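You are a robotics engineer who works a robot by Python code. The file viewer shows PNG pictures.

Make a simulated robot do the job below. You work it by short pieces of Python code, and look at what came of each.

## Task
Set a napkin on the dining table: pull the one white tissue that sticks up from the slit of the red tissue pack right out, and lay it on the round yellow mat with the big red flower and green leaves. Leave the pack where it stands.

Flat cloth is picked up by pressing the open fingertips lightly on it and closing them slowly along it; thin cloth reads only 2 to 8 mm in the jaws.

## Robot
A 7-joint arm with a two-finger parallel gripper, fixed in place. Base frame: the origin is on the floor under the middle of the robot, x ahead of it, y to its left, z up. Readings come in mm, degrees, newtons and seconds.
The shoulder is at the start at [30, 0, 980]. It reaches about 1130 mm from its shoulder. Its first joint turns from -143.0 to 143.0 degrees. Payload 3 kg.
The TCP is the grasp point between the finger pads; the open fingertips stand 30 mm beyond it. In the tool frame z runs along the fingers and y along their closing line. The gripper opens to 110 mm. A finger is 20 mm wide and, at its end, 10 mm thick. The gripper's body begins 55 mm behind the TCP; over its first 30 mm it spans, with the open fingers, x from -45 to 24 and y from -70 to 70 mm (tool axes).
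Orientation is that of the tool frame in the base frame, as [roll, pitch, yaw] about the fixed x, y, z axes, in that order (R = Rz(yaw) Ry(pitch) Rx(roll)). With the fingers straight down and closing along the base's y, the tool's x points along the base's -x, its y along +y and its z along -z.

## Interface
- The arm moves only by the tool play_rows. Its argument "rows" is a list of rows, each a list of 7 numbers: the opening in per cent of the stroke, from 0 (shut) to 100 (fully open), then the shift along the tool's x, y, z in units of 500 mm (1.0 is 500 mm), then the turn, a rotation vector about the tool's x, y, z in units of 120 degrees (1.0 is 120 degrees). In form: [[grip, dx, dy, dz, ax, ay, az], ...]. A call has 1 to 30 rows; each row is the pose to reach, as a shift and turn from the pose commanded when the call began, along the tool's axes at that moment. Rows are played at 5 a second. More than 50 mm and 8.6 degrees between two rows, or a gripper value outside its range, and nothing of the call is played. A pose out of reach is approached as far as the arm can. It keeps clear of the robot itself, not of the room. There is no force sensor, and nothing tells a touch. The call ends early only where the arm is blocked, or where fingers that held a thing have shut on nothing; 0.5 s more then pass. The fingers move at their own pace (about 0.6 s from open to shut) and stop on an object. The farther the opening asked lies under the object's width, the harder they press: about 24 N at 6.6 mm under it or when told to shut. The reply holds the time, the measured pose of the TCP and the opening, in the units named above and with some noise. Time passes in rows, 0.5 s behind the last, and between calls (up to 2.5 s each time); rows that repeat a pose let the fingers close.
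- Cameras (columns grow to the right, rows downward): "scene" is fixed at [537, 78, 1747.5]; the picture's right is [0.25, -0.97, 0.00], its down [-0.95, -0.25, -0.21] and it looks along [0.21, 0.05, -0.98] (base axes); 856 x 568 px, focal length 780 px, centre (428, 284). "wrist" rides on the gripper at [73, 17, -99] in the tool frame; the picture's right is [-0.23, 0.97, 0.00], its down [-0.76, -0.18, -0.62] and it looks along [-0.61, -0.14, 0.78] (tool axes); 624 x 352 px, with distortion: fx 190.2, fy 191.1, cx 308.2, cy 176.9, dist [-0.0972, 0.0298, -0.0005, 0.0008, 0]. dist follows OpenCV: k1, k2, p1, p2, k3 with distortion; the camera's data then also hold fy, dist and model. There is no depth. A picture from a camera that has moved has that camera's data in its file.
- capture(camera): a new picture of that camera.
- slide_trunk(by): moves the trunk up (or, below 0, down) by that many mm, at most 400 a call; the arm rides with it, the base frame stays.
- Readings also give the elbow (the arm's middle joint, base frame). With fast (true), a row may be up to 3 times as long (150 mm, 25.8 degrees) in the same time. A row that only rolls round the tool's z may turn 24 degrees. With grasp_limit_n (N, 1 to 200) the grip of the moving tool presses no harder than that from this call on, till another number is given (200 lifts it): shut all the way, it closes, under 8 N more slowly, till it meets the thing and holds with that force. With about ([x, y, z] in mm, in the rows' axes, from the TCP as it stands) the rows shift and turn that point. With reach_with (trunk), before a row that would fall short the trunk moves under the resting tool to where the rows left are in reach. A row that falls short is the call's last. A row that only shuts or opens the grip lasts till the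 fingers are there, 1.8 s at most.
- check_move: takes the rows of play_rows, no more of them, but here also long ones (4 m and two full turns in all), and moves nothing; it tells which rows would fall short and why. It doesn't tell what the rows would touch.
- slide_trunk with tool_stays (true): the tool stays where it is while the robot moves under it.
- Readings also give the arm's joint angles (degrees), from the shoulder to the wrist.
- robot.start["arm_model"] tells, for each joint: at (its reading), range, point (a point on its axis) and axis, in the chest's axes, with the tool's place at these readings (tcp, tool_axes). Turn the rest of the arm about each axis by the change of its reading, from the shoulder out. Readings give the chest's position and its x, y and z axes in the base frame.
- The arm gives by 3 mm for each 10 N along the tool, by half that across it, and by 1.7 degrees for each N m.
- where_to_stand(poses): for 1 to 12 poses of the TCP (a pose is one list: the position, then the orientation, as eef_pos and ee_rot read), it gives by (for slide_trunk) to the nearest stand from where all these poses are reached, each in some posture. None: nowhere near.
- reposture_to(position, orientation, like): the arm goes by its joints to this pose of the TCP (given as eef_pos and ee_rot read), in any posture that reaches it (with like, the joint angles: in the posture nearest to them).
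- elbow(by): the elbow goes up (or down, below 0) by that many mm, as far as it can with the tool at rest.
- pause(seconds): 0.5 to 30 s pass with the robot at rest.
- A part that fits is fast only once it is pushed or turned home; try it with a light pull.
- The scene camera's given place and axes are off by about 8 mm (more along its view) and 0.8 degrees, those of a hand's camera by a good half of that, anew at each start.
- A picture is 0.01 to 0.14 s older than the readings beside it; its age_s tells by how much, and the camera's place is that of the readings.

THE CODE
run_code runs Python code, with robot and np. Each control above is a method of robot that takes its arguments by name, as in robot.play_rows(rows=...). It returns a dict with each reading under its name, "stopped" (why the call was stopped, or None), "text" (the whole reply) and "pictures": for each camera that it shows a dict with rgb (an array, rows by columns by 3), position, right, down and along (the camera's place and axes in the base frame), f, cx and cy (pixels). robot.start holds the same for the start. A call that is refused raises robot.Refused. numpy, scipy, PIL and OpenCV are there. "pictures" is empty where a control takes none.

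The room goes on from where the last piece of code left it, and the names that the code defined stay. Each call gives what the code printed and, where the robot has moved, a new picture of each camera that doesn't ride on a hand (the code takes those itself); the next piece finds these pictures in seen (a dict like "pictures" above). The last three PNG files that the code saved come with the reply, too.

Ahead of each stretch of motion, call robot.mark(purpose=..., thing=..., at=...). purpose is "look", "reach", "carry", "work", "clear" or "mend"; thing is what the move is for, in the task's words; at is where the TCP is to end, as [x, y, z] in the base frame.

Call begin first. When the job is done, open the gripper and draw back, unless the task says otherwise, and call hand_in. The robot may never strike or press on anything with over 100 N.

Request:
begin()

```text
The code runs in /workdir/runs/start0.
clock: 0.0
eef_pos: [446.7, -284.2, 965.3]
ee_rot: [180.0, 0.0, 180.0]
width: 109.9
joint angles: [29.4, 11.2, 7.0, 26.0, -17.1, 14.4, -24.5]
elbow: [315.6, -222.7, 1393.8]
trunk travel left (down, up): [-359.0, 131.0]
chest position: [0.8, -0.6, 1063.4]
chest axes: [[1.0, -0.0002, -0.0005], [0.0002, 1.0, 0.0], [0.0005, 0.0, 1.0]]
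at 0 s; pictures: scene
```

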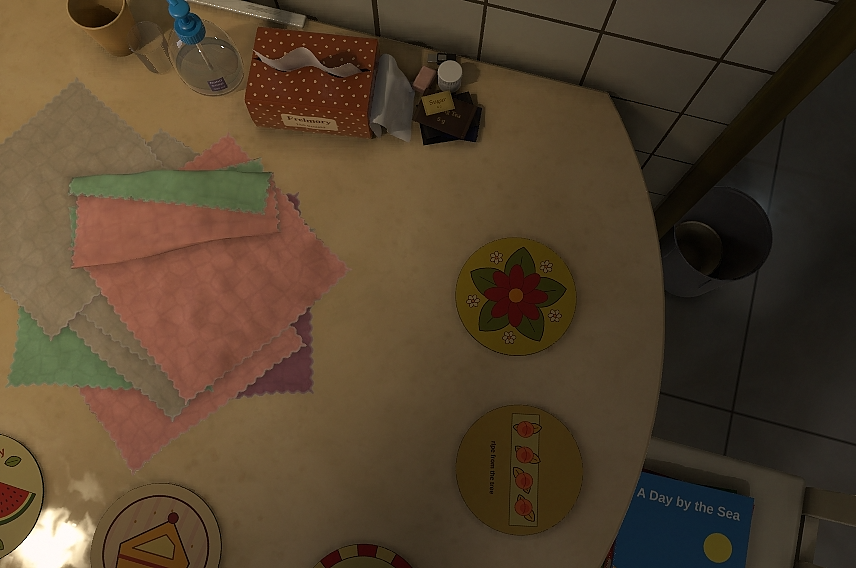

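```python
from PIL import Image
import cv2, json
s=robot.start
print({k:v for k,v in s.items() if k not in('pictures',)})
sc=robot.capture(camera='scene')['pictures']['scene']
wr=robot.capture(camera='wrist')['pictures']['wrist']
print({k:v for k,v in sc.items() if k!='rgb'});print({k:v for k,v in wr.items() if k!='rgb'})
im=Image.fromarray(sc['rgb'])
im.crop((200,0,500,180)).resize((1500,900),Image.LANCZOS).point(lambda v:255*(v/255)**0.7).save('a.png')
Image.fromarray(wr['rgb']).resize((1248,704),Image.LANCZOS).save('w.png')
```

```text
{'stopped': None, 'text': 'clock: 0.0\neef_pos: [446.7, -284.2, 965.3]\nee_rot: [180.0, 0.0, 180.0]\nwidth: 109.9\njoint angles: [29.4, 11.2, 7.0, 26.0, -17.1, 14.4, -24.5]\nelbow: [315.6, -222.7, 1393.8]\ntrunk travel left (down, up): [-359.0, 131.0]\nchest position: [0.8, -0.6, 1063.4]\nchest axes: [[1.0, -0.0002, -0.0005], [0.0002, 1.0, 0.0], [0.0005, 0.0, 1.0]]', 'clock': 0.0, 'eef_pos': [446.7, -284.2, 965.3], 'ee_rot': [180.0, 0.0, 180.0], 'width': 109.9, 'joint angles': [29.4, 11.2, 7.0, 26.0, -17.1, 14.4, -24.5], 'elbow': [315.6, -222.7, 1393.8], 'trunk travel left (down, up)': [-359.0, 131.0], 'chest position': [0.8, -0.6, 1063.4], 'chest axes': [[1.0, -0.0002, -0.0005], [0.0002, 1.0, 0.0], [0.0005, 0.0, 1.0]], 'arm_model': {'at': [29.36, 11.16, 6.98, 25.97, -17.09, 14.38, -24.51], 'range': [[-141.0, 141.0], [-24.0, 37.0], [-36.0, 36.0], [-17.0, 37.0], [-164.0, 164.0], [-39.0, 39.0], [-172.0, 172.0]], 'point': [[29.5, 0.0, -83.5], [65.4, -20.2, 138.7], [130.0, -66.6, 258.4], [313.5, -224.1, 329.8], [358.3, -244.5, 277.3], [445.5, -284.2, 98.5], [445.5, -284.2, 38.5]], 'axis': [[0.0005, 0.0, -1.0], [1.4709, 2.6146, 0.0006], [1.4546, -0.8181, -1.1023], [2.3666, 3.1226, 0.8055], [0.6226, -0.2838, -0.7293], [1.2452, 2.7294, 0.0011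], [0.0007, 0.0001, -1.0]], 'slides': [False, False, False, False, False, False, False], 'tcp': [445.6, -284.2, -96.5], 'tool_axes': [[-1.0, 0.0003, -0.0007], [0.0003, 1.0, 0.0001], [0.0007, 0.0001, -1.0]]}}
{'position': array([ 537. ,   78. , 1747.5]), 'right': array([ 0.2509, -0.968 ,  0.    ]), 'down': array([-0.9455, -0.2451, -0.2145]), 'along': array([ 0.2076,  0.0538, -0.9767]), 'f': 780.3, 'cx': 428.0, 'cy': 284.0, 'age_s': 0.074}
{'position': array([ 374. , -267.1, 1063.6]), 'right': array([2.270e-01, 9.738e-01, 5.000e-04]), 'down': array([ 0.7629, -0.1781,  0.6215]), 'along': array([ 0.6053, -0.1407, -0.7835]), 'f': 190.2, 'cx': 308.2, 'cy': 176.9, 'fy': 191.1, 'dist': array([-0.0972,  0.0298, -0.0005,  0.0008,  0.    ]), 'model': 'radial', 'age_s': 0.04}
at 0 s; pictures: a.png, w.png
```

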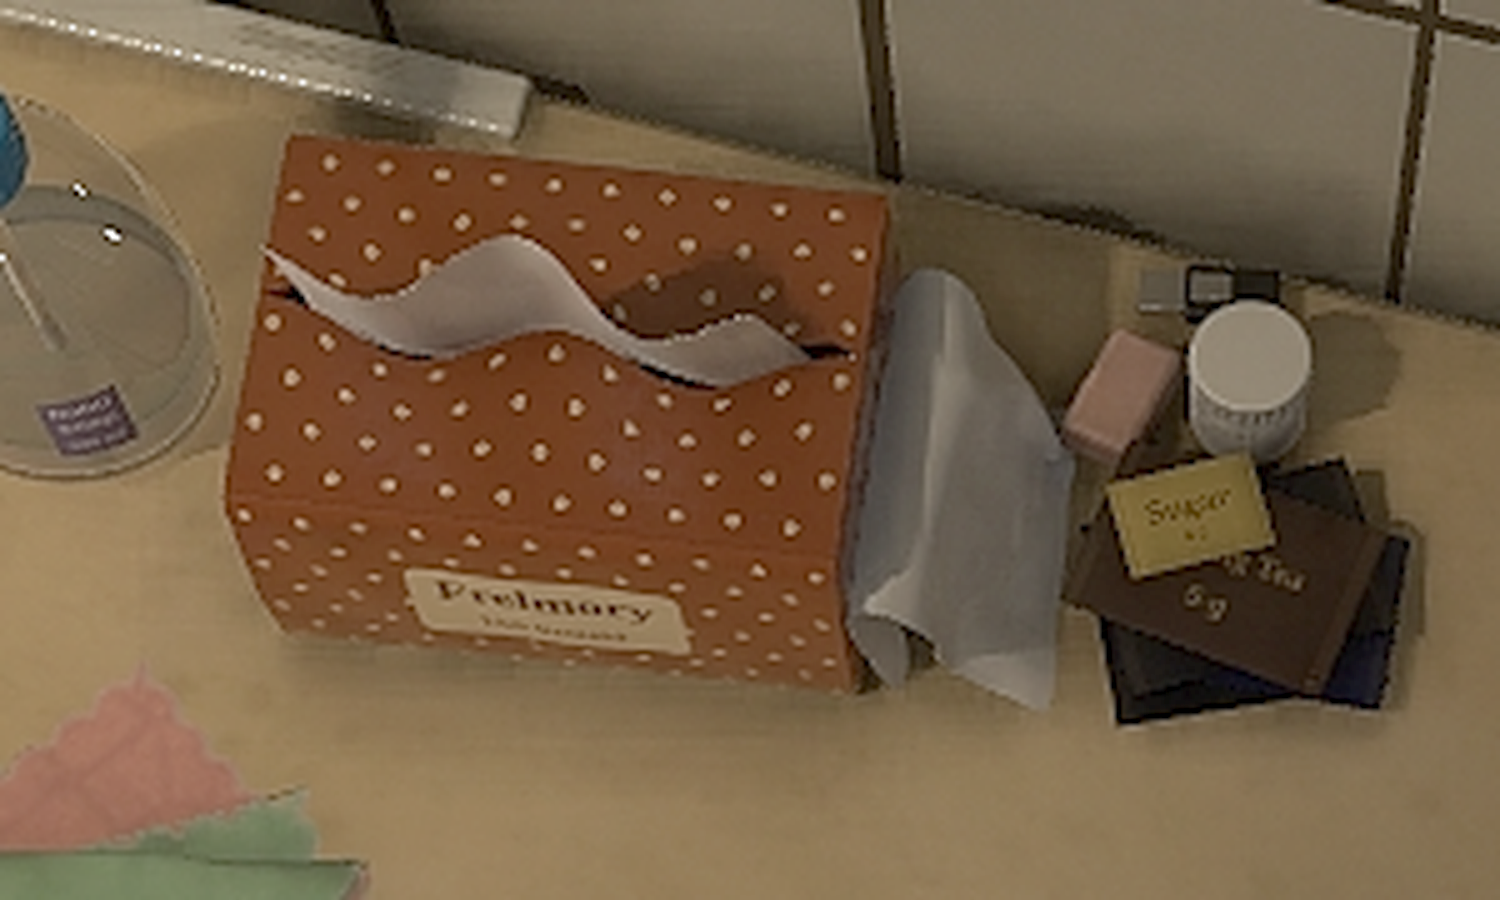

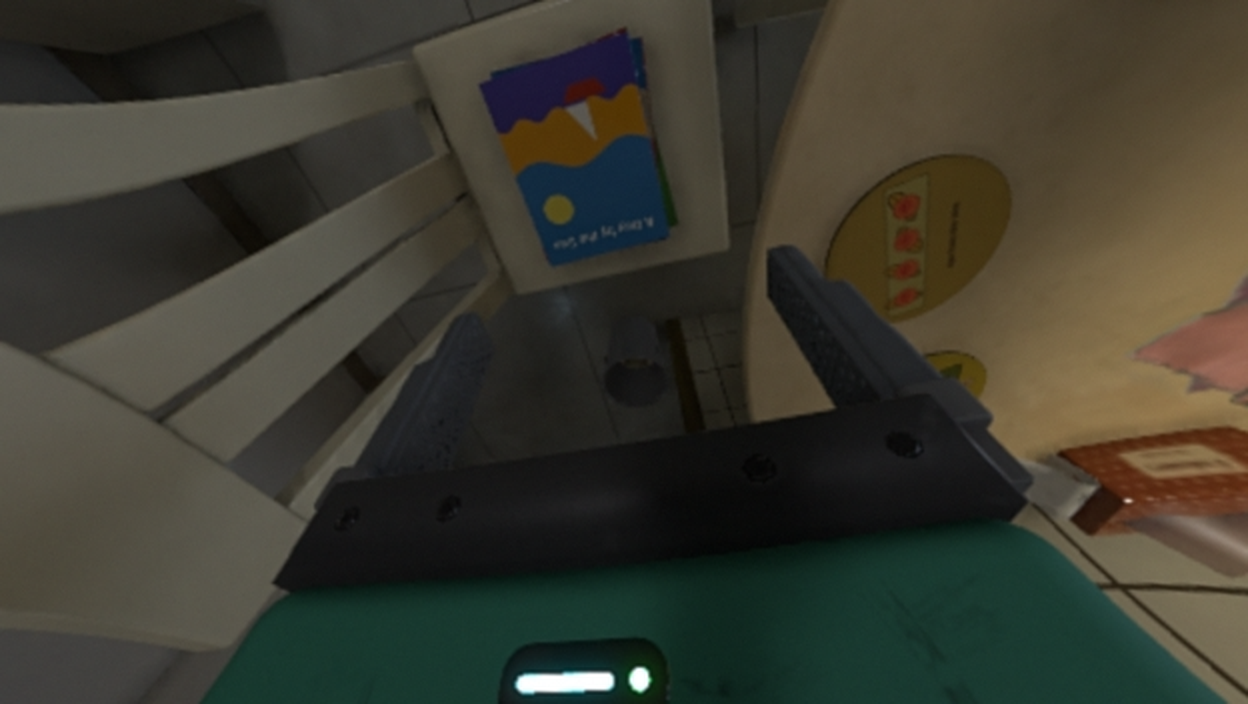

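```python
def ray(c,u,v):
    if 'dist' in c:
        K=np.array([[c['f'],0,c['cx']],[0,c['fy'],c['cy']],[0,0,1]])
        p=cv2.undistortPointsIter(np.array([[[u,v]]],float),K,np.array(c['dist']),None,None,(3,100,1e-9))[0,0]
    else: p=((u-c['cx'])/c['f'],(v-c['cy'])/c['f'])
    d=c['right']*p[0]+c['down']*p[1]+c['along']
    return np.array(c['position'],float),d/np.linalg.norm(d)
def onz(c,u,v,z):
    o,d=ray(c,u,v); return o+d*(z-o[2])/d[2]
def tri(*obs):
    A=np.zeros((3,3));b=np.zeros(3);rs=[]
    for c,u,v in obs:
        o,d=ray(c,u,v);M=np.eye(3)-np.outer(d,d);A+=M;b+=M@o;rs.append((o,M))
    p=np.linalg.solve(A,b)
    return p.round(1),[round(float(np.linalg.norm(M@(p-o))),1) for o,M in rs]
def proj(c,P):
    q=np.array(P,float)-c['position'];x=q@c['right']/(q@c['along']);y=q@c['down']/(q@c['along'])
    if 'dist' in c:
        k1,k2,p1,p2,k3=c['dist'];r=x*x+y*y;s=1+k1*r+k2*r*r
        x,y=x*s+2*p1*x*y+p2*(r+2*x*x),y*s+p1*(r+2*y*y)+2*p2*x*y
    return np.array([c['cx']+c['f']*x,c['cy']+c.get('fy',c['f'])*y])
def zoom(c,box,k,name,g=0.7):
    im=Image.fromarray(c['rgb']).crop(box);im=im.resize((im.width*k,im.height*k),Image.BICUBIC).point(lambda v:255*(v/255)**g);im.save(name)
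zoom(wr,(400,60,624,310),5,'w.png')
zoom(sc,(300,220,620,550),4,'a.png')
```

```text
at 0 s; pictures: w.png, a.png
```

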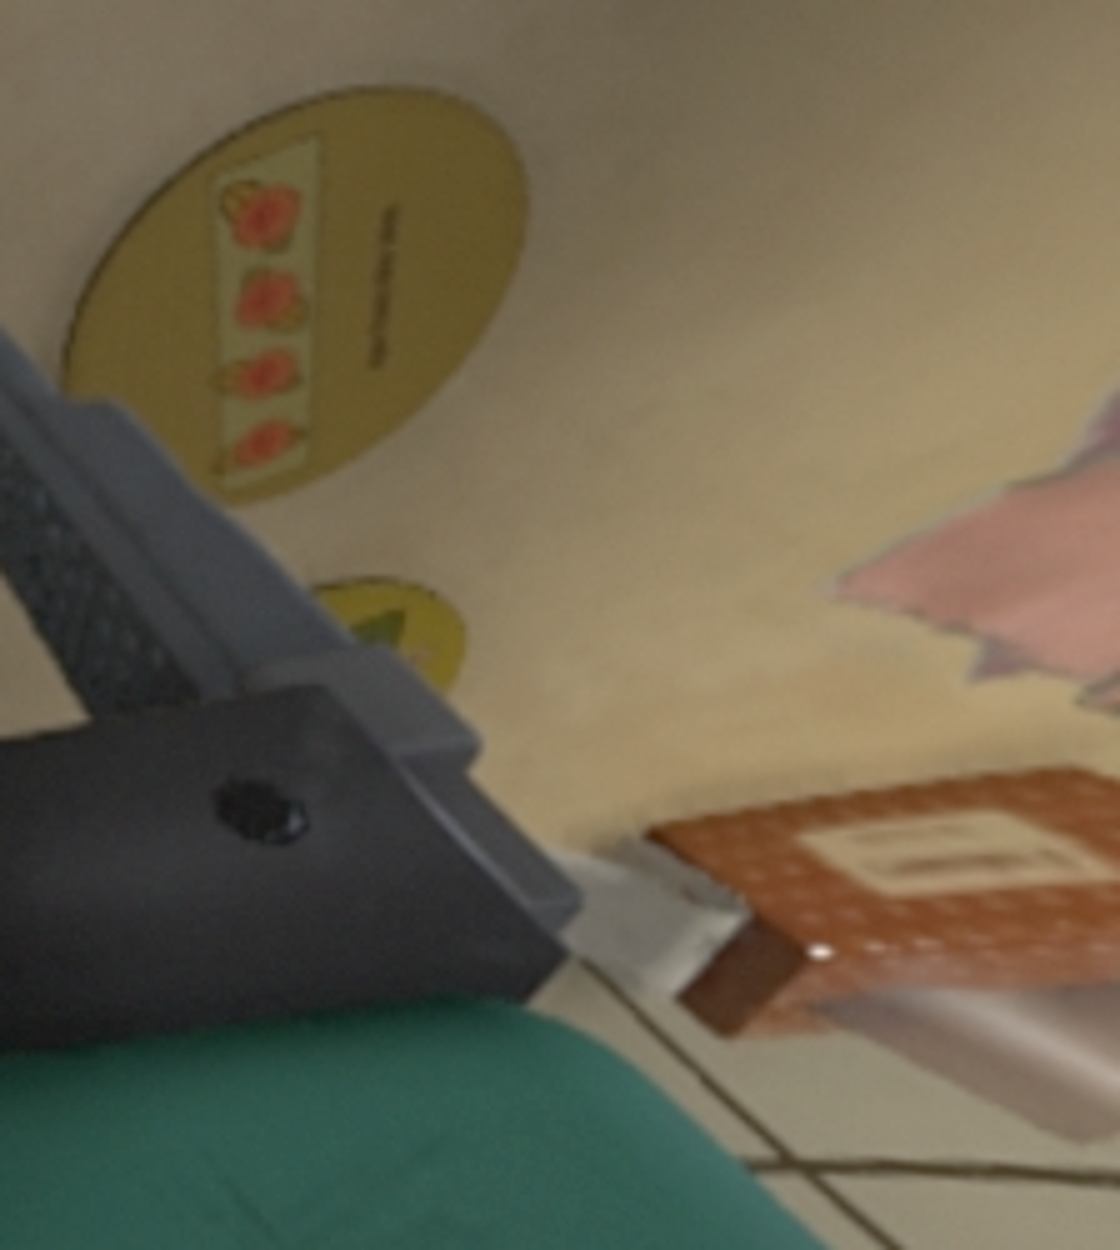

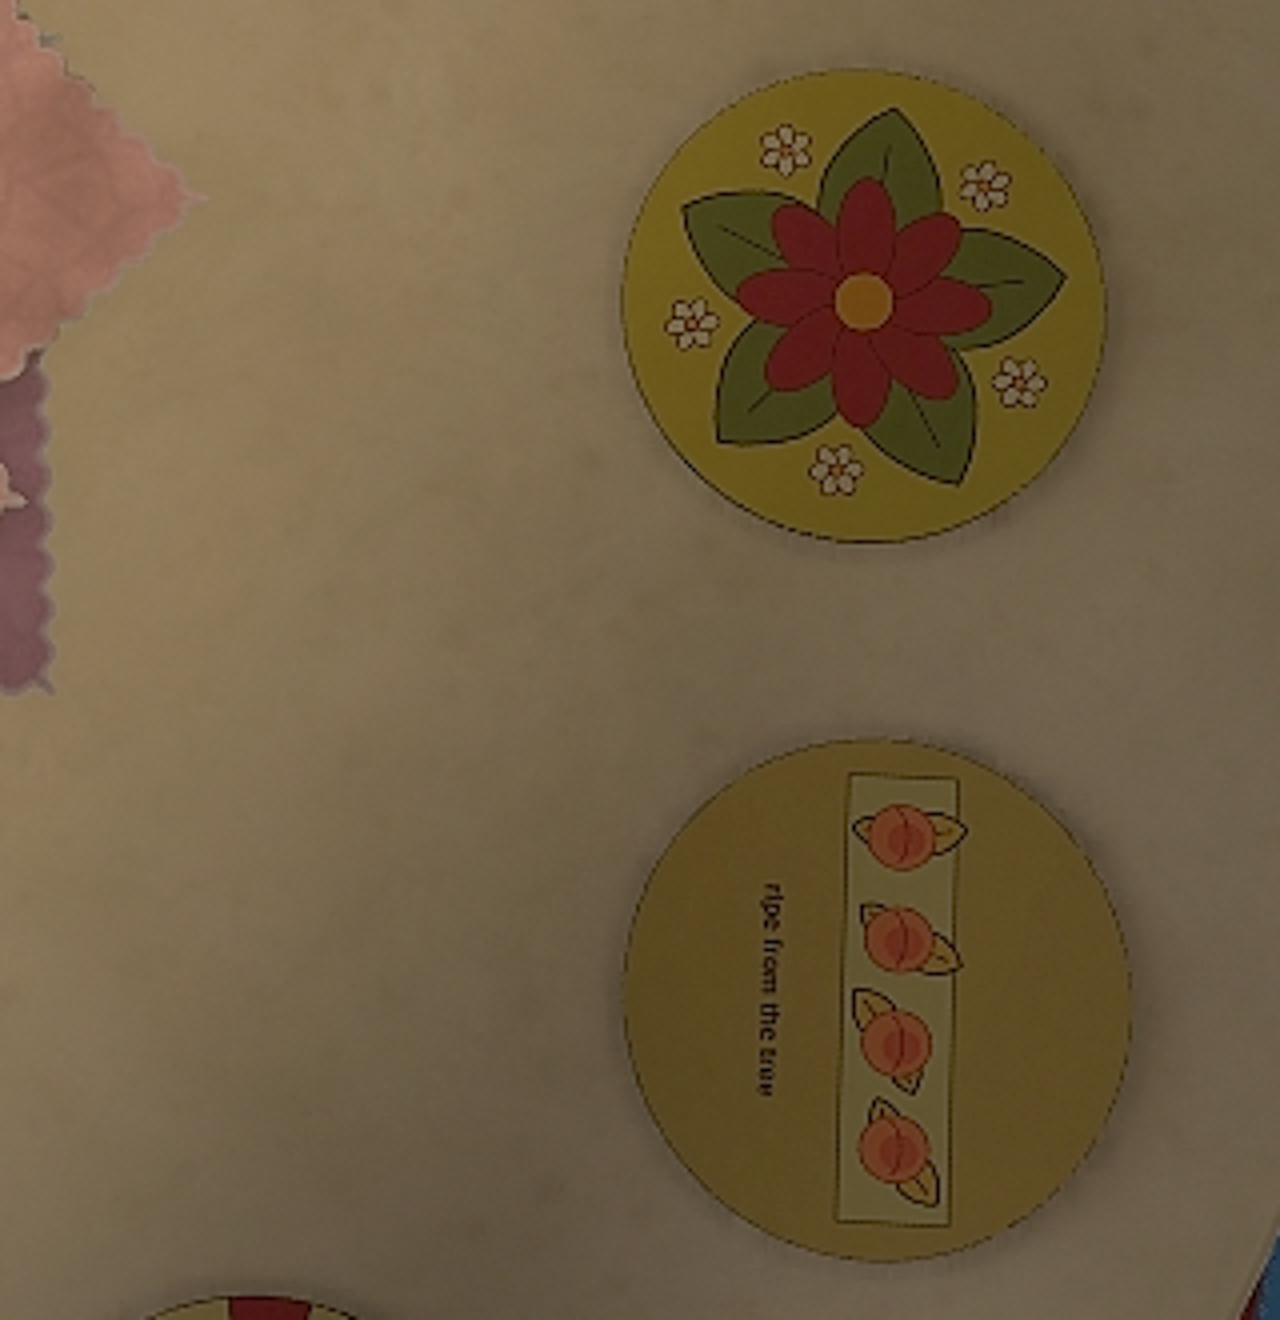

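```python
W=lambda x,y:(wr,400+x/5-.5,60+y/5-.5)
S=lambda x,y:(sc,300+x/4-.5,220+y/4-.5)
P=lambda x,y:(sc,200+x/5-.5,y/5-.5)
for n,a,b in [('p1',W(265,218),S(895,1152)),('p2',W(268,298),S(897,1045)),('p3',W(265,375),S(899,940)),('p4',W(263,443),S(902,838)),('tip',W(825,592),S(207,198)),('leaf',W(405,610),S(718,442)),
 ('pack bottom',W(648,832),P(855,692)),('pack top FR',W(812,955),P(838,555)),('pack top BR',W(735,1037),P(888,198)),('label',W(798,835),P(692,655)),('label t',W(880,893),P(682,603)),('bottomL',W(1070,768),P(283,630))]:
    print(n,tri(a,b))
for z in (740,760): print(onz(sc,516,295,z),onz(sc,456,295,z))
```

```text
p1 (array([510.2, -53. , 756.8]), [5.0, 5.0])
p2 (array([540.5, -46.2, 756.8]), [4.2, 4.2])
p3 (array([571.5, -40. , 756.5]), [4.4, 4.4])
p4 (array([601.9, -34.1, 756.5]), [4.4, 4.4])
tip (array([743.2, 233.8, 756.4]), [1.5, 1.5])
leaf (array([707.9,  51.9, 757.8]), [3.3, 3.3])
pack bottom (array([927.6, 256.7, 755.7]), [3.7, 3.7])
pack top FR (array([931.3, 259.7, 828.4]), [0.3, 0.3])
pack top BR (array([1028.2,  275. ,  829.4]), [1.9, 1.9])
label (array([917.4, 300.5, 773.6]), [0.5, 0.5])
label t (array([917.9, 299.4, 806.4]), [0.5, 0.5])
bottomL (array([906.3, 414.5, 752.4]), [2.5, 2.5])
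[765.87693383  17.50881667 740.        ] [746.03738988  94.05197548 740.        ]
[761.33347113  18.70963421 760.        ] [741.88776427  93.73332585 760.        ]
at 0 s; pictures: none, as the robot has not moved
```

```python
for n,p in [('FL',(228,497)),('FR',(838,555)),('BR',(888,198)),('BL',(290,137)),('slitL',(265,293)),('slitR',(855,353)),('tisR',(808,355)),('tisL',(300,297)),('s1',(420,355)),('s2',(550,328)),('s3',(715,385))]:
    print(n,onz(*P(*p),829).round())
for z in (860,875,890):
  print(z,[onz(*P(*p),z).round() for p in [(262,245),(370,297),(515,237),(640,340),(745,315)]])
for p in [(310,18),(380,37),(480,60),(608,92)]: print('wall',onz(sc,*p,753).round())
print('tissue top?',[tri(W(1085,1143),P(*p)) for p in [(745,315),(640,340),(580,290),(515,237),(370,297)]])
print('soap',onz(sc,210,70,760).round(),onz(sc,187,25,880).round())
from scipy.spatial.transform import Rotation as R
def rpy(M): return R.from_matrix(M).as_euler('xyz',degrees=True).round(2).tolist()
def mk(zv,yv):
    z=np.array(zv,float);z/=np.linalg.norm(z);y=np.array(yv,float);y-=z*(y@z);y/=np.linalg.norm(y);return np.c_[np.cross(y,z),y,z]
n=np.array([np.cos(np.radians(9)),np.sin(np.radians(9)),0])
for t in (0,15,30,45):
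  for sg in (1,-1):
    zv=n*np.sin(np.radians(t))+np.array([0,0,-np.cos(np.radians(t))])
    M=mk(zv,sg*n)
    print(t,sg,rpy(M),[robot.where_to_stand(poses=[[967,345,z]+rpy(M)])['text'] for z in (875,1050)])
```

```text
FL [907. 414. 829.]
FR [931. 260. 829.]
BR [1030.  274.  829.]
BL [1008.  429.  829.]
slitL [964. 422. 829.]
slitR [986. 270. 829.]
tisR [982. 282. 829.]
tisL [965. 413. 829.]
s1 [957. 378. 829.]
s2 [973. 348. 829.]
s3 [968. 303. 829.]
860 [array([962., 415., 860.]), array([955., 385., 860.]), array([980., 354., 860.]), array([960., 317., 860.]), array([974., 293., 860.])]
875 [array([954., 409., 875.]), array([948., 380., 875.]), array([972., 350., 875.]), array([953., 312., 875.]), array([966., 290., 875.])]
890 [array([947., 404., 890.]), array([941., 374., 890.]), array([965., 345., 890.]), array([946., 308., 890.]), array([959., 286., 890.])]
wall [1078.  390.  753.]
wall [1075.  287.  753.]
wall [1076.  143.  753.]
wall [1073.  -40.  753.]
tissue top? [(array([956.3, 284.6, 895.2]), [0.0, 0.0]), (array([955. , 300.1, 891.2]), [12.3, 12.3]), (array([968.7, 317.1, 886.4]), [15.3, 15.3]), (array([983.3, 335.6, 881.1]), [18.6, 18.6]), (array([973.3, 352.3, 879.5]), [37.6, 37.6])]
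soap [964. 499. 760.] [962. 494. 880.]
0 1 [180.0, 0.0, 99.0] ['by: None', 'by: None']
0 -1 [180.0, 0.0, -81.0] ['by: None', 'by: None']
15 1 [165.0, 0.0, 99.0] ['by: None', 'by: None']
15 -1 [-165.0, 0.0, -81.0] ['by: None', 'by: None']
30 1 [150.0, 0.0, 99.0] ['by: None', 'by: None']
30 -1 [-150.0, -0.0, -81.0] ['by: None', 'by: None']
45 1 [135.0, -0.0, 99.0] ['by: None', 'by: None']
45 -1 [-135.0, 0.0, -81.0] ['by: None', 'by: None']
at 0 s; pictures: scene
```

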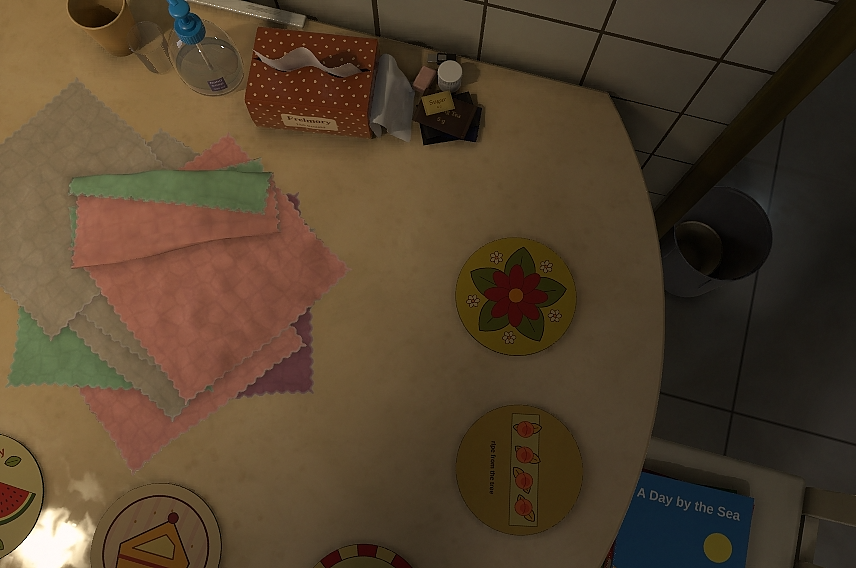

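```python
am=robot.start['arm_model']
pts=np.array(am['point']);print(np.linalg.norm(np.diff(np.r_[pts,[am['tcp']]],axis=0),axis=1))
print(robot.where_to_stand(poses=[[446.7,-284.2,965.3,180,0,180]]))
print(robot.where_to_stand(poses=[[761,18,800,180,0,180]]))
for t in (0,30,45,60,75,90):
  for az in (9,20):
   h=np.array([np.cos(np.radians(az)),np.sin(np.radians(az)),0]);l=np.array([-h[1],h[0],0])
   zv=h*np.sin(np.radians(t))+np.array([0,0,-np.cos(np.radians(t))]);up=h*np.cos(np.radians(t))+np.array([0,0,np.sin(np.radians(t))])
   print(t,az,[(nm,[robot.where_to_stand(poses=[[967,345,z]+rpy(mk(zv,yv))])['text'][4:] for z in (875,1050)]) for nm,yv in (('l',l),('-l',-l),('up',up),('dn',-up))])
```

```text
[225.98603939 143.71572635 252.14372885  71.96839584 202.85307491
  60.         135.00003704]
{'stopped': None, 'text': 'by: 0.0', 'by': 0.0, 'pictures': {}}
{'stopped': None, 'text': 'by: 0.0', 'by': 0.0, 'pictures': {}}
0 9 [('l', ['None', 'None']), ('-l', ['None', 'None']), ('up', ['None', 'None']), ('dn', ['None', 'None'])]
0 20 [('l', ['None', 'None']), ('-l', ['None', 'None']), ('up', ['None', 'None']), ('dn', ['None', 'None'])]
30 9 [('l', ['None', 'None']), ('-l', ['None', 'None']), ('up', ['None', 'None']), ('dn', ['None', 'None'])]
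30 20 [('l', ['None', 'None']), ('-l', ['None', 'None']), ('up', ['None', 'None']), ('dn', ['None', 'None'])]
45 9 [('l', ['None', 'None']), ('-l', ['None', 'None']), ('up', ['None', 'None']), ('dn', ['None', 'None'])]
45 20 [('l', ['None', 'None']), ('-l', ['None', 'None']), ('up', ['None', 'None']), ('dn', ['None', 'None'])]
60 9 [('l', ['None', 'None']), ('-l', ['None', 'None']), ('up', ['None', 'None']), ('dn', ['None', 'None'])]
60 20 [('l', ['None', 'None']), ('-l', ['None', 'None']), ('up', ['None', 'None']), ('dn', ['None', 'None'])]
75 9 [('l', ['None', 'None']), ('-l', ['None', 'None']), ('up', ['None', 'None']), ('dn', ['None', 'None'])]
75 20 [('l', ['-200.0', '0.0']), ('-l', ['-200.0', '0.0']), ('up', ['-200.0', '0.0']), ('dn', ['-200.0', '0.0'])]
solution.py:74: UserWarning: Gimbal lock detected. Setting third angle to zero since it is not possible to uniquely determine all angles.
90 9 [('l', ['-200.0', '0.0']), ('-l', ['-200.0', '0.0']), ('up', ['-200.0', '0.0']), ('dn', ['-200.0', '0.0'])]
90 20 [('l', ['-200.0', '0.0']), ('-l', ['-200.0', '0.0']), ('up', ['-200.0', '0.0']), ('dn', ['-200.0', '0.0'])]
at 0 s; pictures: scene
```

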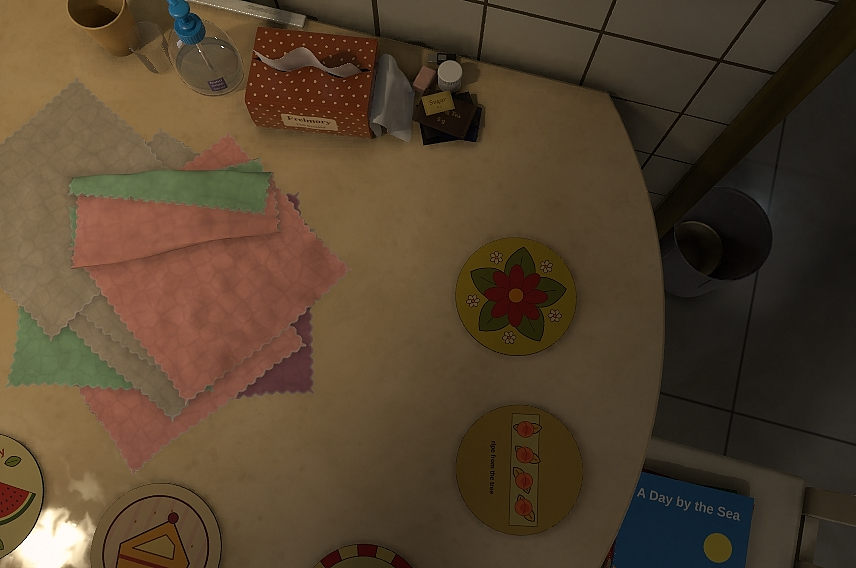

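```python
import warnings,time;warnings.simplefilter('ignore')
def ori(az,t,roll=0):
    # az: heading, t: degrees from straight down, roll 0: camera below / on the robot side
    h=np.array([np.cos(np.radians(az)),np.sin(np.radians(az)),0]);l=np.array([-h[1],h[0],0])
    zv=h*np.sin(np.radians(t))+np.array([0,0,-np.cos(np.radians(t))])
    return mk(zv,l)@R.from_euler('z',roll,degrees=True).as_matrix()
t0=time.time()
for p in ([945,295,872],[955,300,872]):
  print(p)
  for t in (50,55,60,65,70,75,80,88):
    print(t,[(az,robot.where_to_stand(poses=[p+rpy(ori(az,t))])['by']) for az in (10,20,30,35,40,45,50,55,60)])
print(time.time()-t0)
```

```text
[945, 295, 872]
50 [(10, None), (20, None), (30, None), (35, None), (40, None), (45, None), (50, None), (55, None), (60, None)]
55 [(10, -100.0), (20, -100.0), (30, -100.0), (35, None), (40, None), (45, None), (50, None), (55, None), (60, None)]
60 [(10, 0.0), (20, 0.0), (30, 0.0), (35, -100.0), (40, None), (45, None), (50, None), (55, None), (60, None)]
65 [(10, 0.0), (20, 0.0), (30, 0.0), (35, 0.0), (40, -100.0), (45, None), (50, None), (55, None), (60, None)]
70 [(10, 0.0), (20, 0.0), (30, 0.0), (35, 0.0), (40, -100.0), (45, -100.0), (50, None), (55, None), (60, None)]
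75 [(10, 0.0), (20, 0.0), (30, 0.0), (35, 0.0), (40, -100.0), (45, -100.0), (50, None), (55, None), (60, None)]
80 [(10, 0.0), (20, 0.0), (30, 0.0), (35, 0.0), (40, -100.0), (45, -100.0), (50, None), (55, None), (60, None)]
88 [(10, 0.0), (20, 0.0), (30, -100.0), (35, -100.0), (40, -100.0), (45, -100.0), (50, -200.0), (55, None), (60, None)]
[955, 300, 872]
50 [(10, None), (20, None), (30, None), (35, None), (40, None), (45, None), (50, None), (55, None), (60, None)]
55 [(10, None), (20, None), (30, None), (35, None), (40, None), (45, None), (50, None), (55, None), (60, None)]
60 [(10, -100.0), (20, -100.0), (30, None), (35, None), (40, None), (45, None), (50, None), (55, None), (60, None)]
65 [(10, -100.0), (20, 0.0), (30, -100.0), (35, -100.0), (40, None), (45, None), (50, None), (55, None), (60, None)]
70 [(10, 0.0), (20, 0.0), (30, -100.0), (35, -100.0), (40, -200.0), (45, None), (50, None), (55, None), (60, None)]
75 [(10, 0.0), (20, 0.0), (30, -100.0), (35, -100.0), (40, -100.0), (45, None), (50, None), (55, None), (60, None)]
80 [(10, 0.0), (20, 0.0), (30, -100.0), (35, -100.0), (40, -100.0), (45, -200.0), (50, None), (55, None), (60, None)]
88 [(10, -100.0), (20, -100.0), (30, -100.0), (35, -100.0), (40, -100.0), (45, -200.0), (50, None), (55, None), (60, None)]
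20.177669048309326
at 0 s; pictures: scene
```

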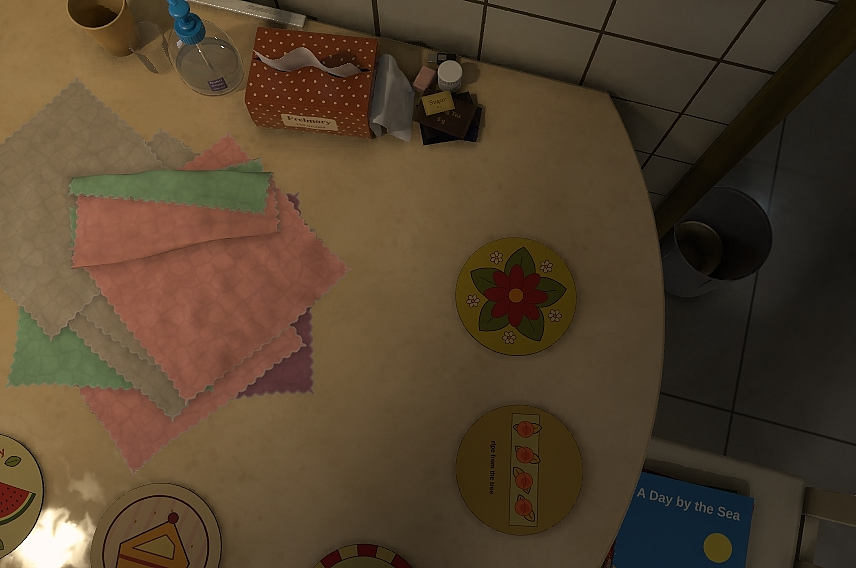

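```python
from scipy.spatial.transform import Slerp
from scipy.interpolate import CubicSpline,PchipInterpolator
cmd={'p':np.array(robot.start['eef_pos'],float),'M':R.from_euler('xyz',robot.start['ee_rot'],degrees=True).as_matrix(),'g':100.}
def torows(seq):
    return [[float(g)]+(cmd['M'].T@(np.array(p)-cmd['p'])/500).tolist()+(R.from_matrix(cmd['M'].T@M).as_rotvec(degrees=True)/120).tolist() for p,M,g in seq]
def path(wps,n,ease=True):
    wps=[(cmd['p'],cmd['M'],cmd['g'])]+list(wps)
    Pp=np.array([w[0] for w in wps],float);Rs=R.from_matrix([w[1] for w in wps]);G=[w[2] for w in wps]
    d=[max(np.linalg.norm(Pp[i+1]-Pp[i]),np.degrees((Rs[i].inv()*Rs[i+1]).magnitude())*5.8,1e-3) for i in range(len(wps)-1)]
    s=np.r_[0,np.cumsum(d)]/sum(d);s[-1]=1
    u=np.arange(1,n+1)/n
    if ease: u=0.3*u+0.7*(3*u**2-2*u**3)
    u=np.clip(u,0,1)
    pp=PchipInterpolator(s,Pp)(u);rr=Slerp(s,Rs)(u).as_matrix();gg=np.interp(u,s,G)
    return list(zip(pp,rr,gg))
def play(seq,**k):
    r=robot.play_rows(rows=torows(seq),**k)
    cmd.update(p=np.array(seq[-1][0],float),M=seq[-1][1],g=seq[-1][2]);print(r['stopped'],r['text']);return r
Mg=ori(33,70);G0=np.array([955,300,872.])
pre=G0-95*Mg[:,2]
seq=path([(pre+[0,0,100],Mg,75)],21)
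print(pre,robot.check_move(rows=torows(seq))['text'])
```

```text
[880.13120832 251.37963819 904.49191362] every row is in reach
at 0 s; pictures: scene
```

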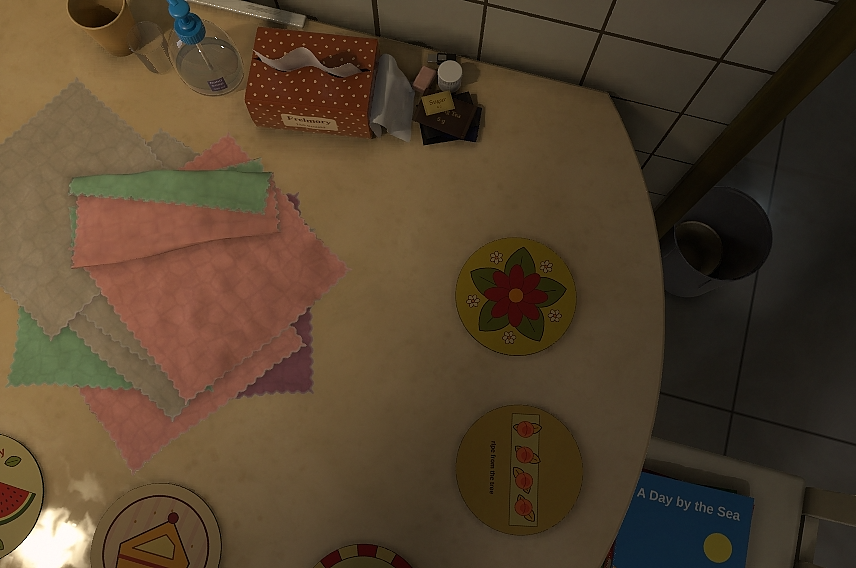

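```python
robot.mark(purpose='reach',thing='white tissue sticking up from the red tissue pack',at=G0.tolist())
r=play(seq)
w1=robot.capture(camera='wrist')['pictures']['wrist']
zoom(w1,(0,0,624,352),2,'w.png')
```

```text
None clock: 5.7
eef_pos: [880.5, 250.5, 1004.3]
ee_rot: [-179.9, 70.0, -146.7]
width: 83.9
joint angles: [-49.5, 25.0, 28.6, 8.6, 78.9, 10.5, -106.2]
elbow: [477.7, 114.2, 1189.6]
joints allow a turn about the tool's z of: [310.0, -100.0]
trunk travel left (down, up): [-359.0, 131.0]
chest position: [0.2, 0.9, 1062.8]
chest axes: [[1.0, -0.0001, -0.0008], [0.0001, 1.0, -0.0001], [0.0008, 0.0001, 1.0]]
at 6 s; pictures: scene, w.png
```

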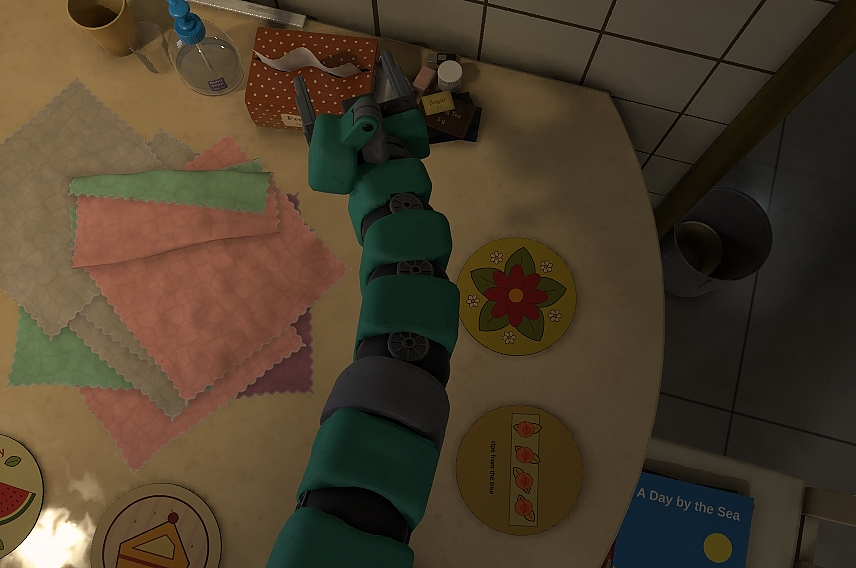

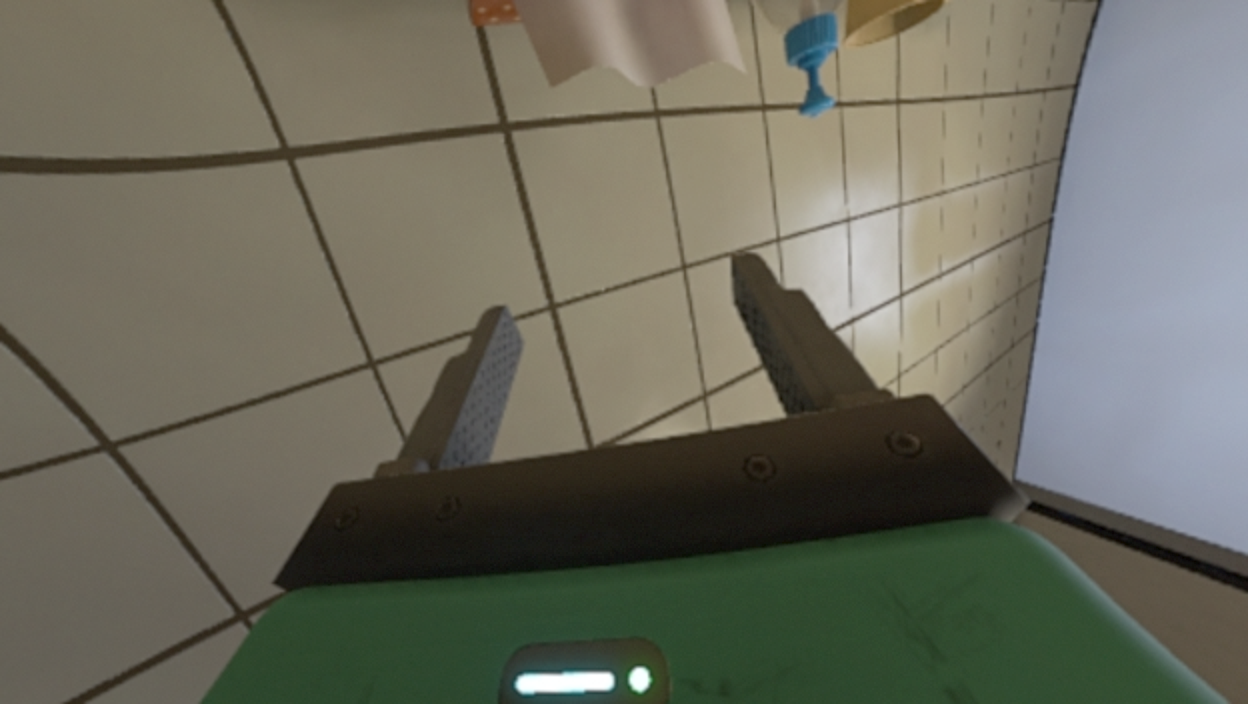

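```python
W1=lambda x,y:(w1,x/2-.5,y/2-.5)
print(tri(W1(552,87),P(745,315)),tri(W1(745,73),P(262,245)),tri(W1(645,86),P(515,237)),tri(W1(472,25),P(888,198)))
r=robot.slide_trunk(by=-100);print(r['text'])
cmd['p']=cmd['p']+[0,0,-100]
w2=robot.capture(camera='wrist')['pictures']['wrist']
zoom(w2,(0,0,624,352),2,'w.png')
```

```text
(array([954.2, 282.4, 900.1]), [1.1, 1.1]) (array([944.8, 399.1, 898.7]), [2.0, 2.0]) (array([961.9, 340.9, 898.2]), [2.1, 2.1]) (array([1025.8,  272.1,  836.7]), [0.0, 0.0])
clock: 7.6
eef_pos: [880.3, 250.8, 904.9]
ee_rot: [-179.8, 70.0, -146.7]
width: 83.9
joint angles: [-49.6, 25.1, 28.6, 8.6, 79.4, 10.5, -106.7]
elbow: [478.4, 114.9, 1089.7]
trunk travel left (down, up): [-259.0, 231.0]
chest position: [0.8, 0.7, 965.1]
chest axes: [[1.0, -0.0001, -0.0008], [0.0001, 1.0, -0.0001], [0.0008, 0.0001, 1.0]]
at 8 s; pictures: scene, w.png
```

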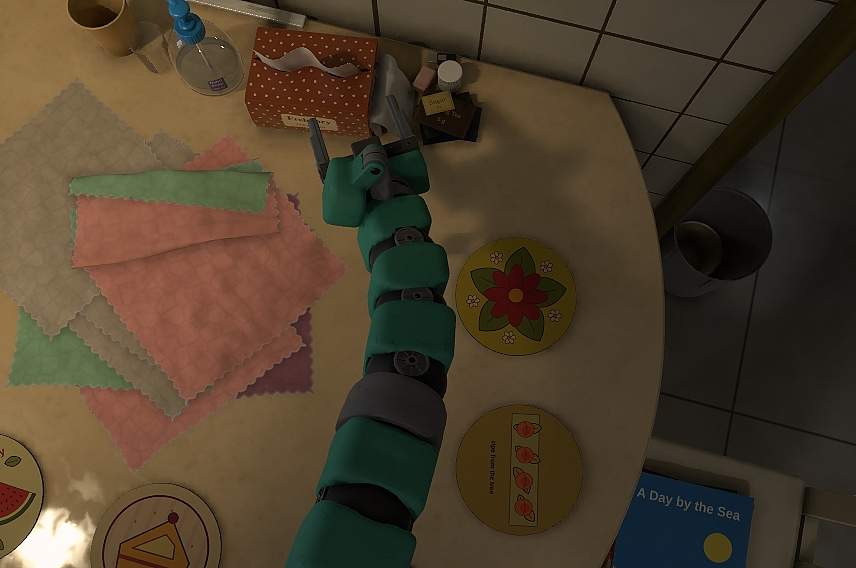

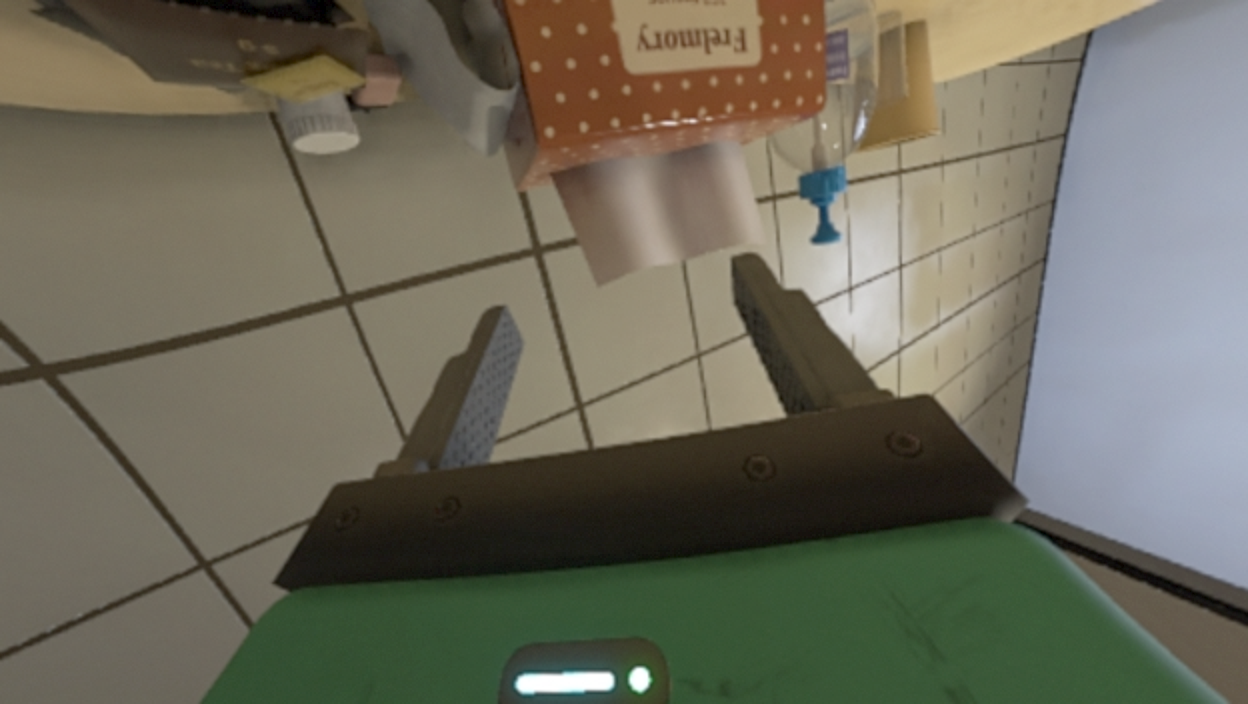

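```python
W2=lambda x,y:(w2,x/2-.5,y/2-.5)
print('R',tri(W1(552,87),W2(600,286)),tri(W1(552,87),W2(600,286),P(745,315)))
print('L',tri(W1(745,73),W2(765,244)),tri(W1(745,73),W2(765,244),P(262,245)))
print('FR',tri(W2(538,150),P(838,555)),'FL',tri(W2(825,108),P(228,497)),'BR',tri(W2(520,191),P(888,198)),'baseR',tri(W2(552,178),P(808,355)))
s2=seen['scene']
for sg in(1,-1): print(proj(s2,cmd['p']+cmd['M']@[-10,sg*47,30]))
zoom(s2,(230,20,450,180),6,'a.png')
top=[onz(*P(*p),899) for p in [(745,315),(700,330),(650,342),(615,325),(580,290),(550,255),(515,237),(480,245),(430,275),(380,297),(320,285),(262,245)]]
base=[onz(*P(*p),833) for p in [(808,355),(765,375),(715,385),(665,375),(625,358),(590,338),(550,328),(510,335),(470,350),(420,355),(360,335),(300,297)]]
for a,b in zip(top,base):
    m=b+(a-b)*(872-833)/66
    print(a.round(),b.round(),m.round(),(Mg.T@(m-G0)).round())
```

```text
R (array([963.5, 286.1, 896.5]), [0.7, 0.7]) (array([956.7, 283.6, 897. ]), [2.3, 1.4, 1.4])
L (array([949.4, 401.8, 897.6]), [0.3, 0.3]) (array([945.8, 399.5, 897.7]), [1.8, 1.0, 2.4])
FR (array([929.5, 258.6, 832.3]), [0.5, 0.5]) FL (array([907.4, 413.4, 830.2]), [0.8, 0.8]) BR (array([1028.1,  274.5,  831.7]), [1.3, 1.3]) baseR (array([979. , 280.5, 835.3]), [0.1, 0.1])
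[310.84210597 111.56222574]
[387.74302746  87.94832095]
[954. 284. 899.] [980. 281. 833.] [965. 283. 872.] [  0. -20.  -1.]
[948. 293. 899.] [972. 290. 833.] [958. 292. 872.] [ 1. -8. -2.]
[942. 304. 899.] [966. 302. 833.] [952. 303. 872.] [ 0.  4. -1.]
[944. 313. 899.] [966. 315. 833.] [953. 314. 872.] [-2. 13.  5.]
[951. 323. 899.] [968. 326. 833.] [958. 325. 872.] [-5. 19. 15.]
[958. 333. 899.] [971. 336. 833.] [963. 334. 872.] [-9. 24. 24.]
[960. 342. 899.] [971. 347. 833.] [964. 344. 872.] [-11.  32.  30.]
[956. 350. 899.] [966. 356. 833.] [960. 352. 872.] [-11.  41.  31.]
[946. 359. 899.] [960. 365. 833.] [951. 362. 872.] [-10.  54.  29.]
[937. 369. 899.] [955. 377. 833.] [944. 372. 872.] [-10.  66.  29.]
[936. 384. 899.] [957. 393. 833.] [945. 388. 872.] [-13.  79.  37.]
[943. 400. 899.] [963. 411. 833.] [951. 405. 872.] [-18.  90.  51.]
at 8 s; pictures: a.png
```

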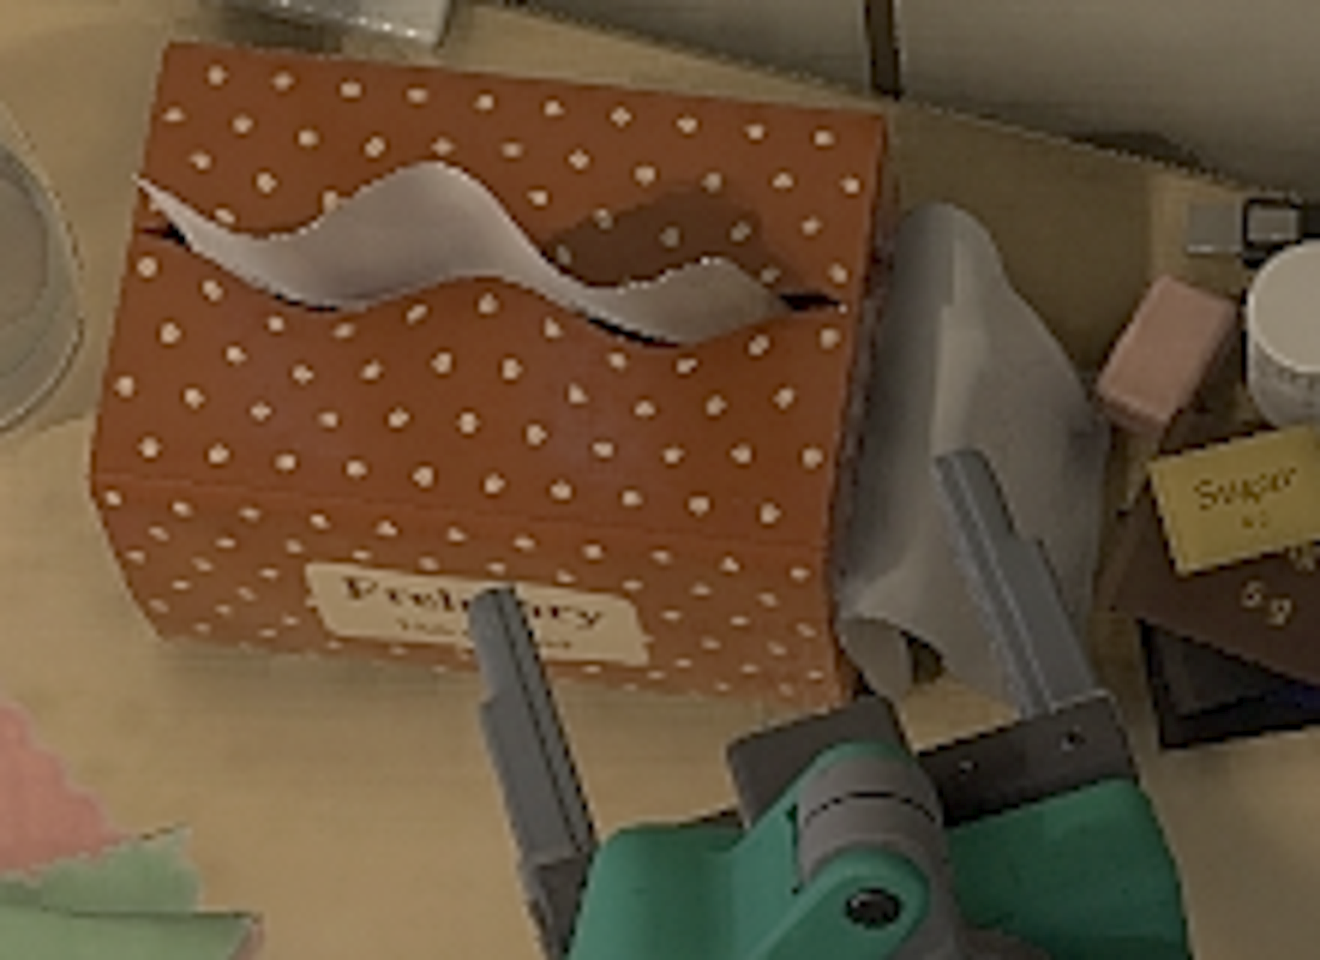

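```python
for az,t,p in [(33,70,[961,305,875]),(35,74,[961,305,875]),(38,76,[961,305,875]),(40,78,[961,305,875]),(42,78,[960,303,875]),(45,78,[959,302,875]),(35,76,[965,306,875]),(38,78,[965,306,875])]:
    M=ori(az,t);sq=path([(p,M,75)],8)
    print(az,t,p,robot.check_move(rows=torows(sq))['text'])
    sq+=[(np.array(p)+[-3*i,0.5*i,20*i],M,0) for i in range(1,11)]
    print('   pull',robot.check_move(rows=torows(sq))['text'])
```

```text
33 70 [961, 305, 875] every row is in reach
   pull every row is in reach
35 74 [961, 305, 875] every row is in reach
   pull every row is in reach
38 76 [961, 305, 875] every row is in reach
   pull every row is in reach
40 78 [961, 305, 875] every row is in reach
   pull every row is in reach
42 78 [960, 303, 875] would fall short: row 8 (row 8: the arm can't take that pose from this posture; short by 5.0 mm and 1.0 degrees; the last pose is in reach with the trunk moved by -50.0 mm; with reach_with the robot looks for a place from which the rows are in reach)
   pull would fall short: row 8 (row 8: the arm can't take that pose from this posture; short by 5.0 mm and 1.0 degrees; another posture of the arm reaches the last pose; with reach_with the robot looks for a place from which the rows are in reach)
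45 78 [959, 302, 875] would fall short: row 7, 8 (row 7: the arm can't take that pose from this posture; short by 3.0 mm and 0.0 degrees; no clear posture reaches the last pose from here; it does with the tool turned by [-2.0, -2.0, -15.0] degrees about the base axes; with reach_with the robot looks for a place from which the rows are in reach)
   pull would fall short: row 7, 8, 9 (row 7: the arm can't take that pose from this posture; short by 3.0 mm and 0.0 degrees; another posture of the arm reaches the last pose; with reach_with the robot looks for a place from which the rows are in reach)
35 76 [965, 306, 875] every row is in reach
   pull every row is in reach
38 78 [965, 306, 875] would fall short: row 8 (row 8: the arm can't take that pose from this posture; short by 3.0 mm and 0.0 degrees; the last pose is in reach with the trunk moved by -50.0 mm; with reach_with the robot looks for a place from which the rows are in reach)
   pull would fall short: row 8 (row 8: the arm can't take that pose from this posture; short by 3.0 mm and 0.0 degrees; another posture of the arm reaches the last pose; with reach_with the robot looks for a place from which the rows are in reach)
at 8 s; pictures: scene
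```

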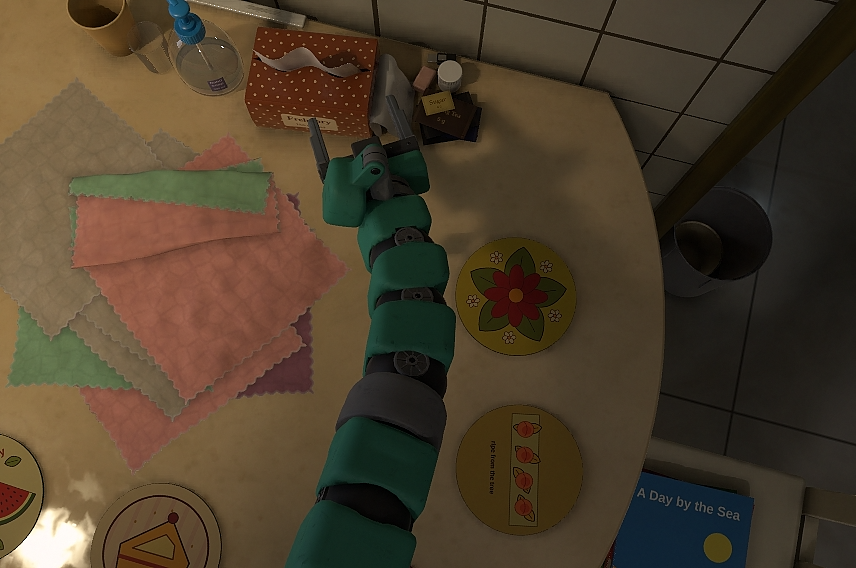

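```python
G=np.array([962,306,875.]);Mg=ori(38,76)
robot.mark(purpose='reach',thing='white tissue sticking up from the red tissue pack',at=G.tolist())
r=play(path([(G,Mg,68)],7))
w3=robot.capture(camera='wrist')['pictures']['wrist']
zoom(w3,(0,0,624,352),2,'w.png')
s3=robot.capture(camera='scene')['pictures']['scene'];zoom(s3,(220,0,440,160),6,'a.png')
```

```text
None clock: 9.7
eef_pos: [960.8, 303.7, 877.1]
ee_rot: [-178.8, 75.7, -141.1]
width: 75.0
joint angles: [-9.1, 35.0, -1.6, -2.8, 64.9, 9.1, -70.1]
elbow: [547.5, 102.6, 957.0]
joints allow a turn about the tool's z of: [0.0, 0.0]
trunk travel left (down, up): [-259.0, 231.0]
chest position: [1.8, -1.2, 964.0]
chest axes: [[1.0, 0.0, -0.0009], [0.0, 1.0, 0.0], [0.0009, 0.0, 1.0]]
at 10 s; pictures: scene, w.png, a.png
```

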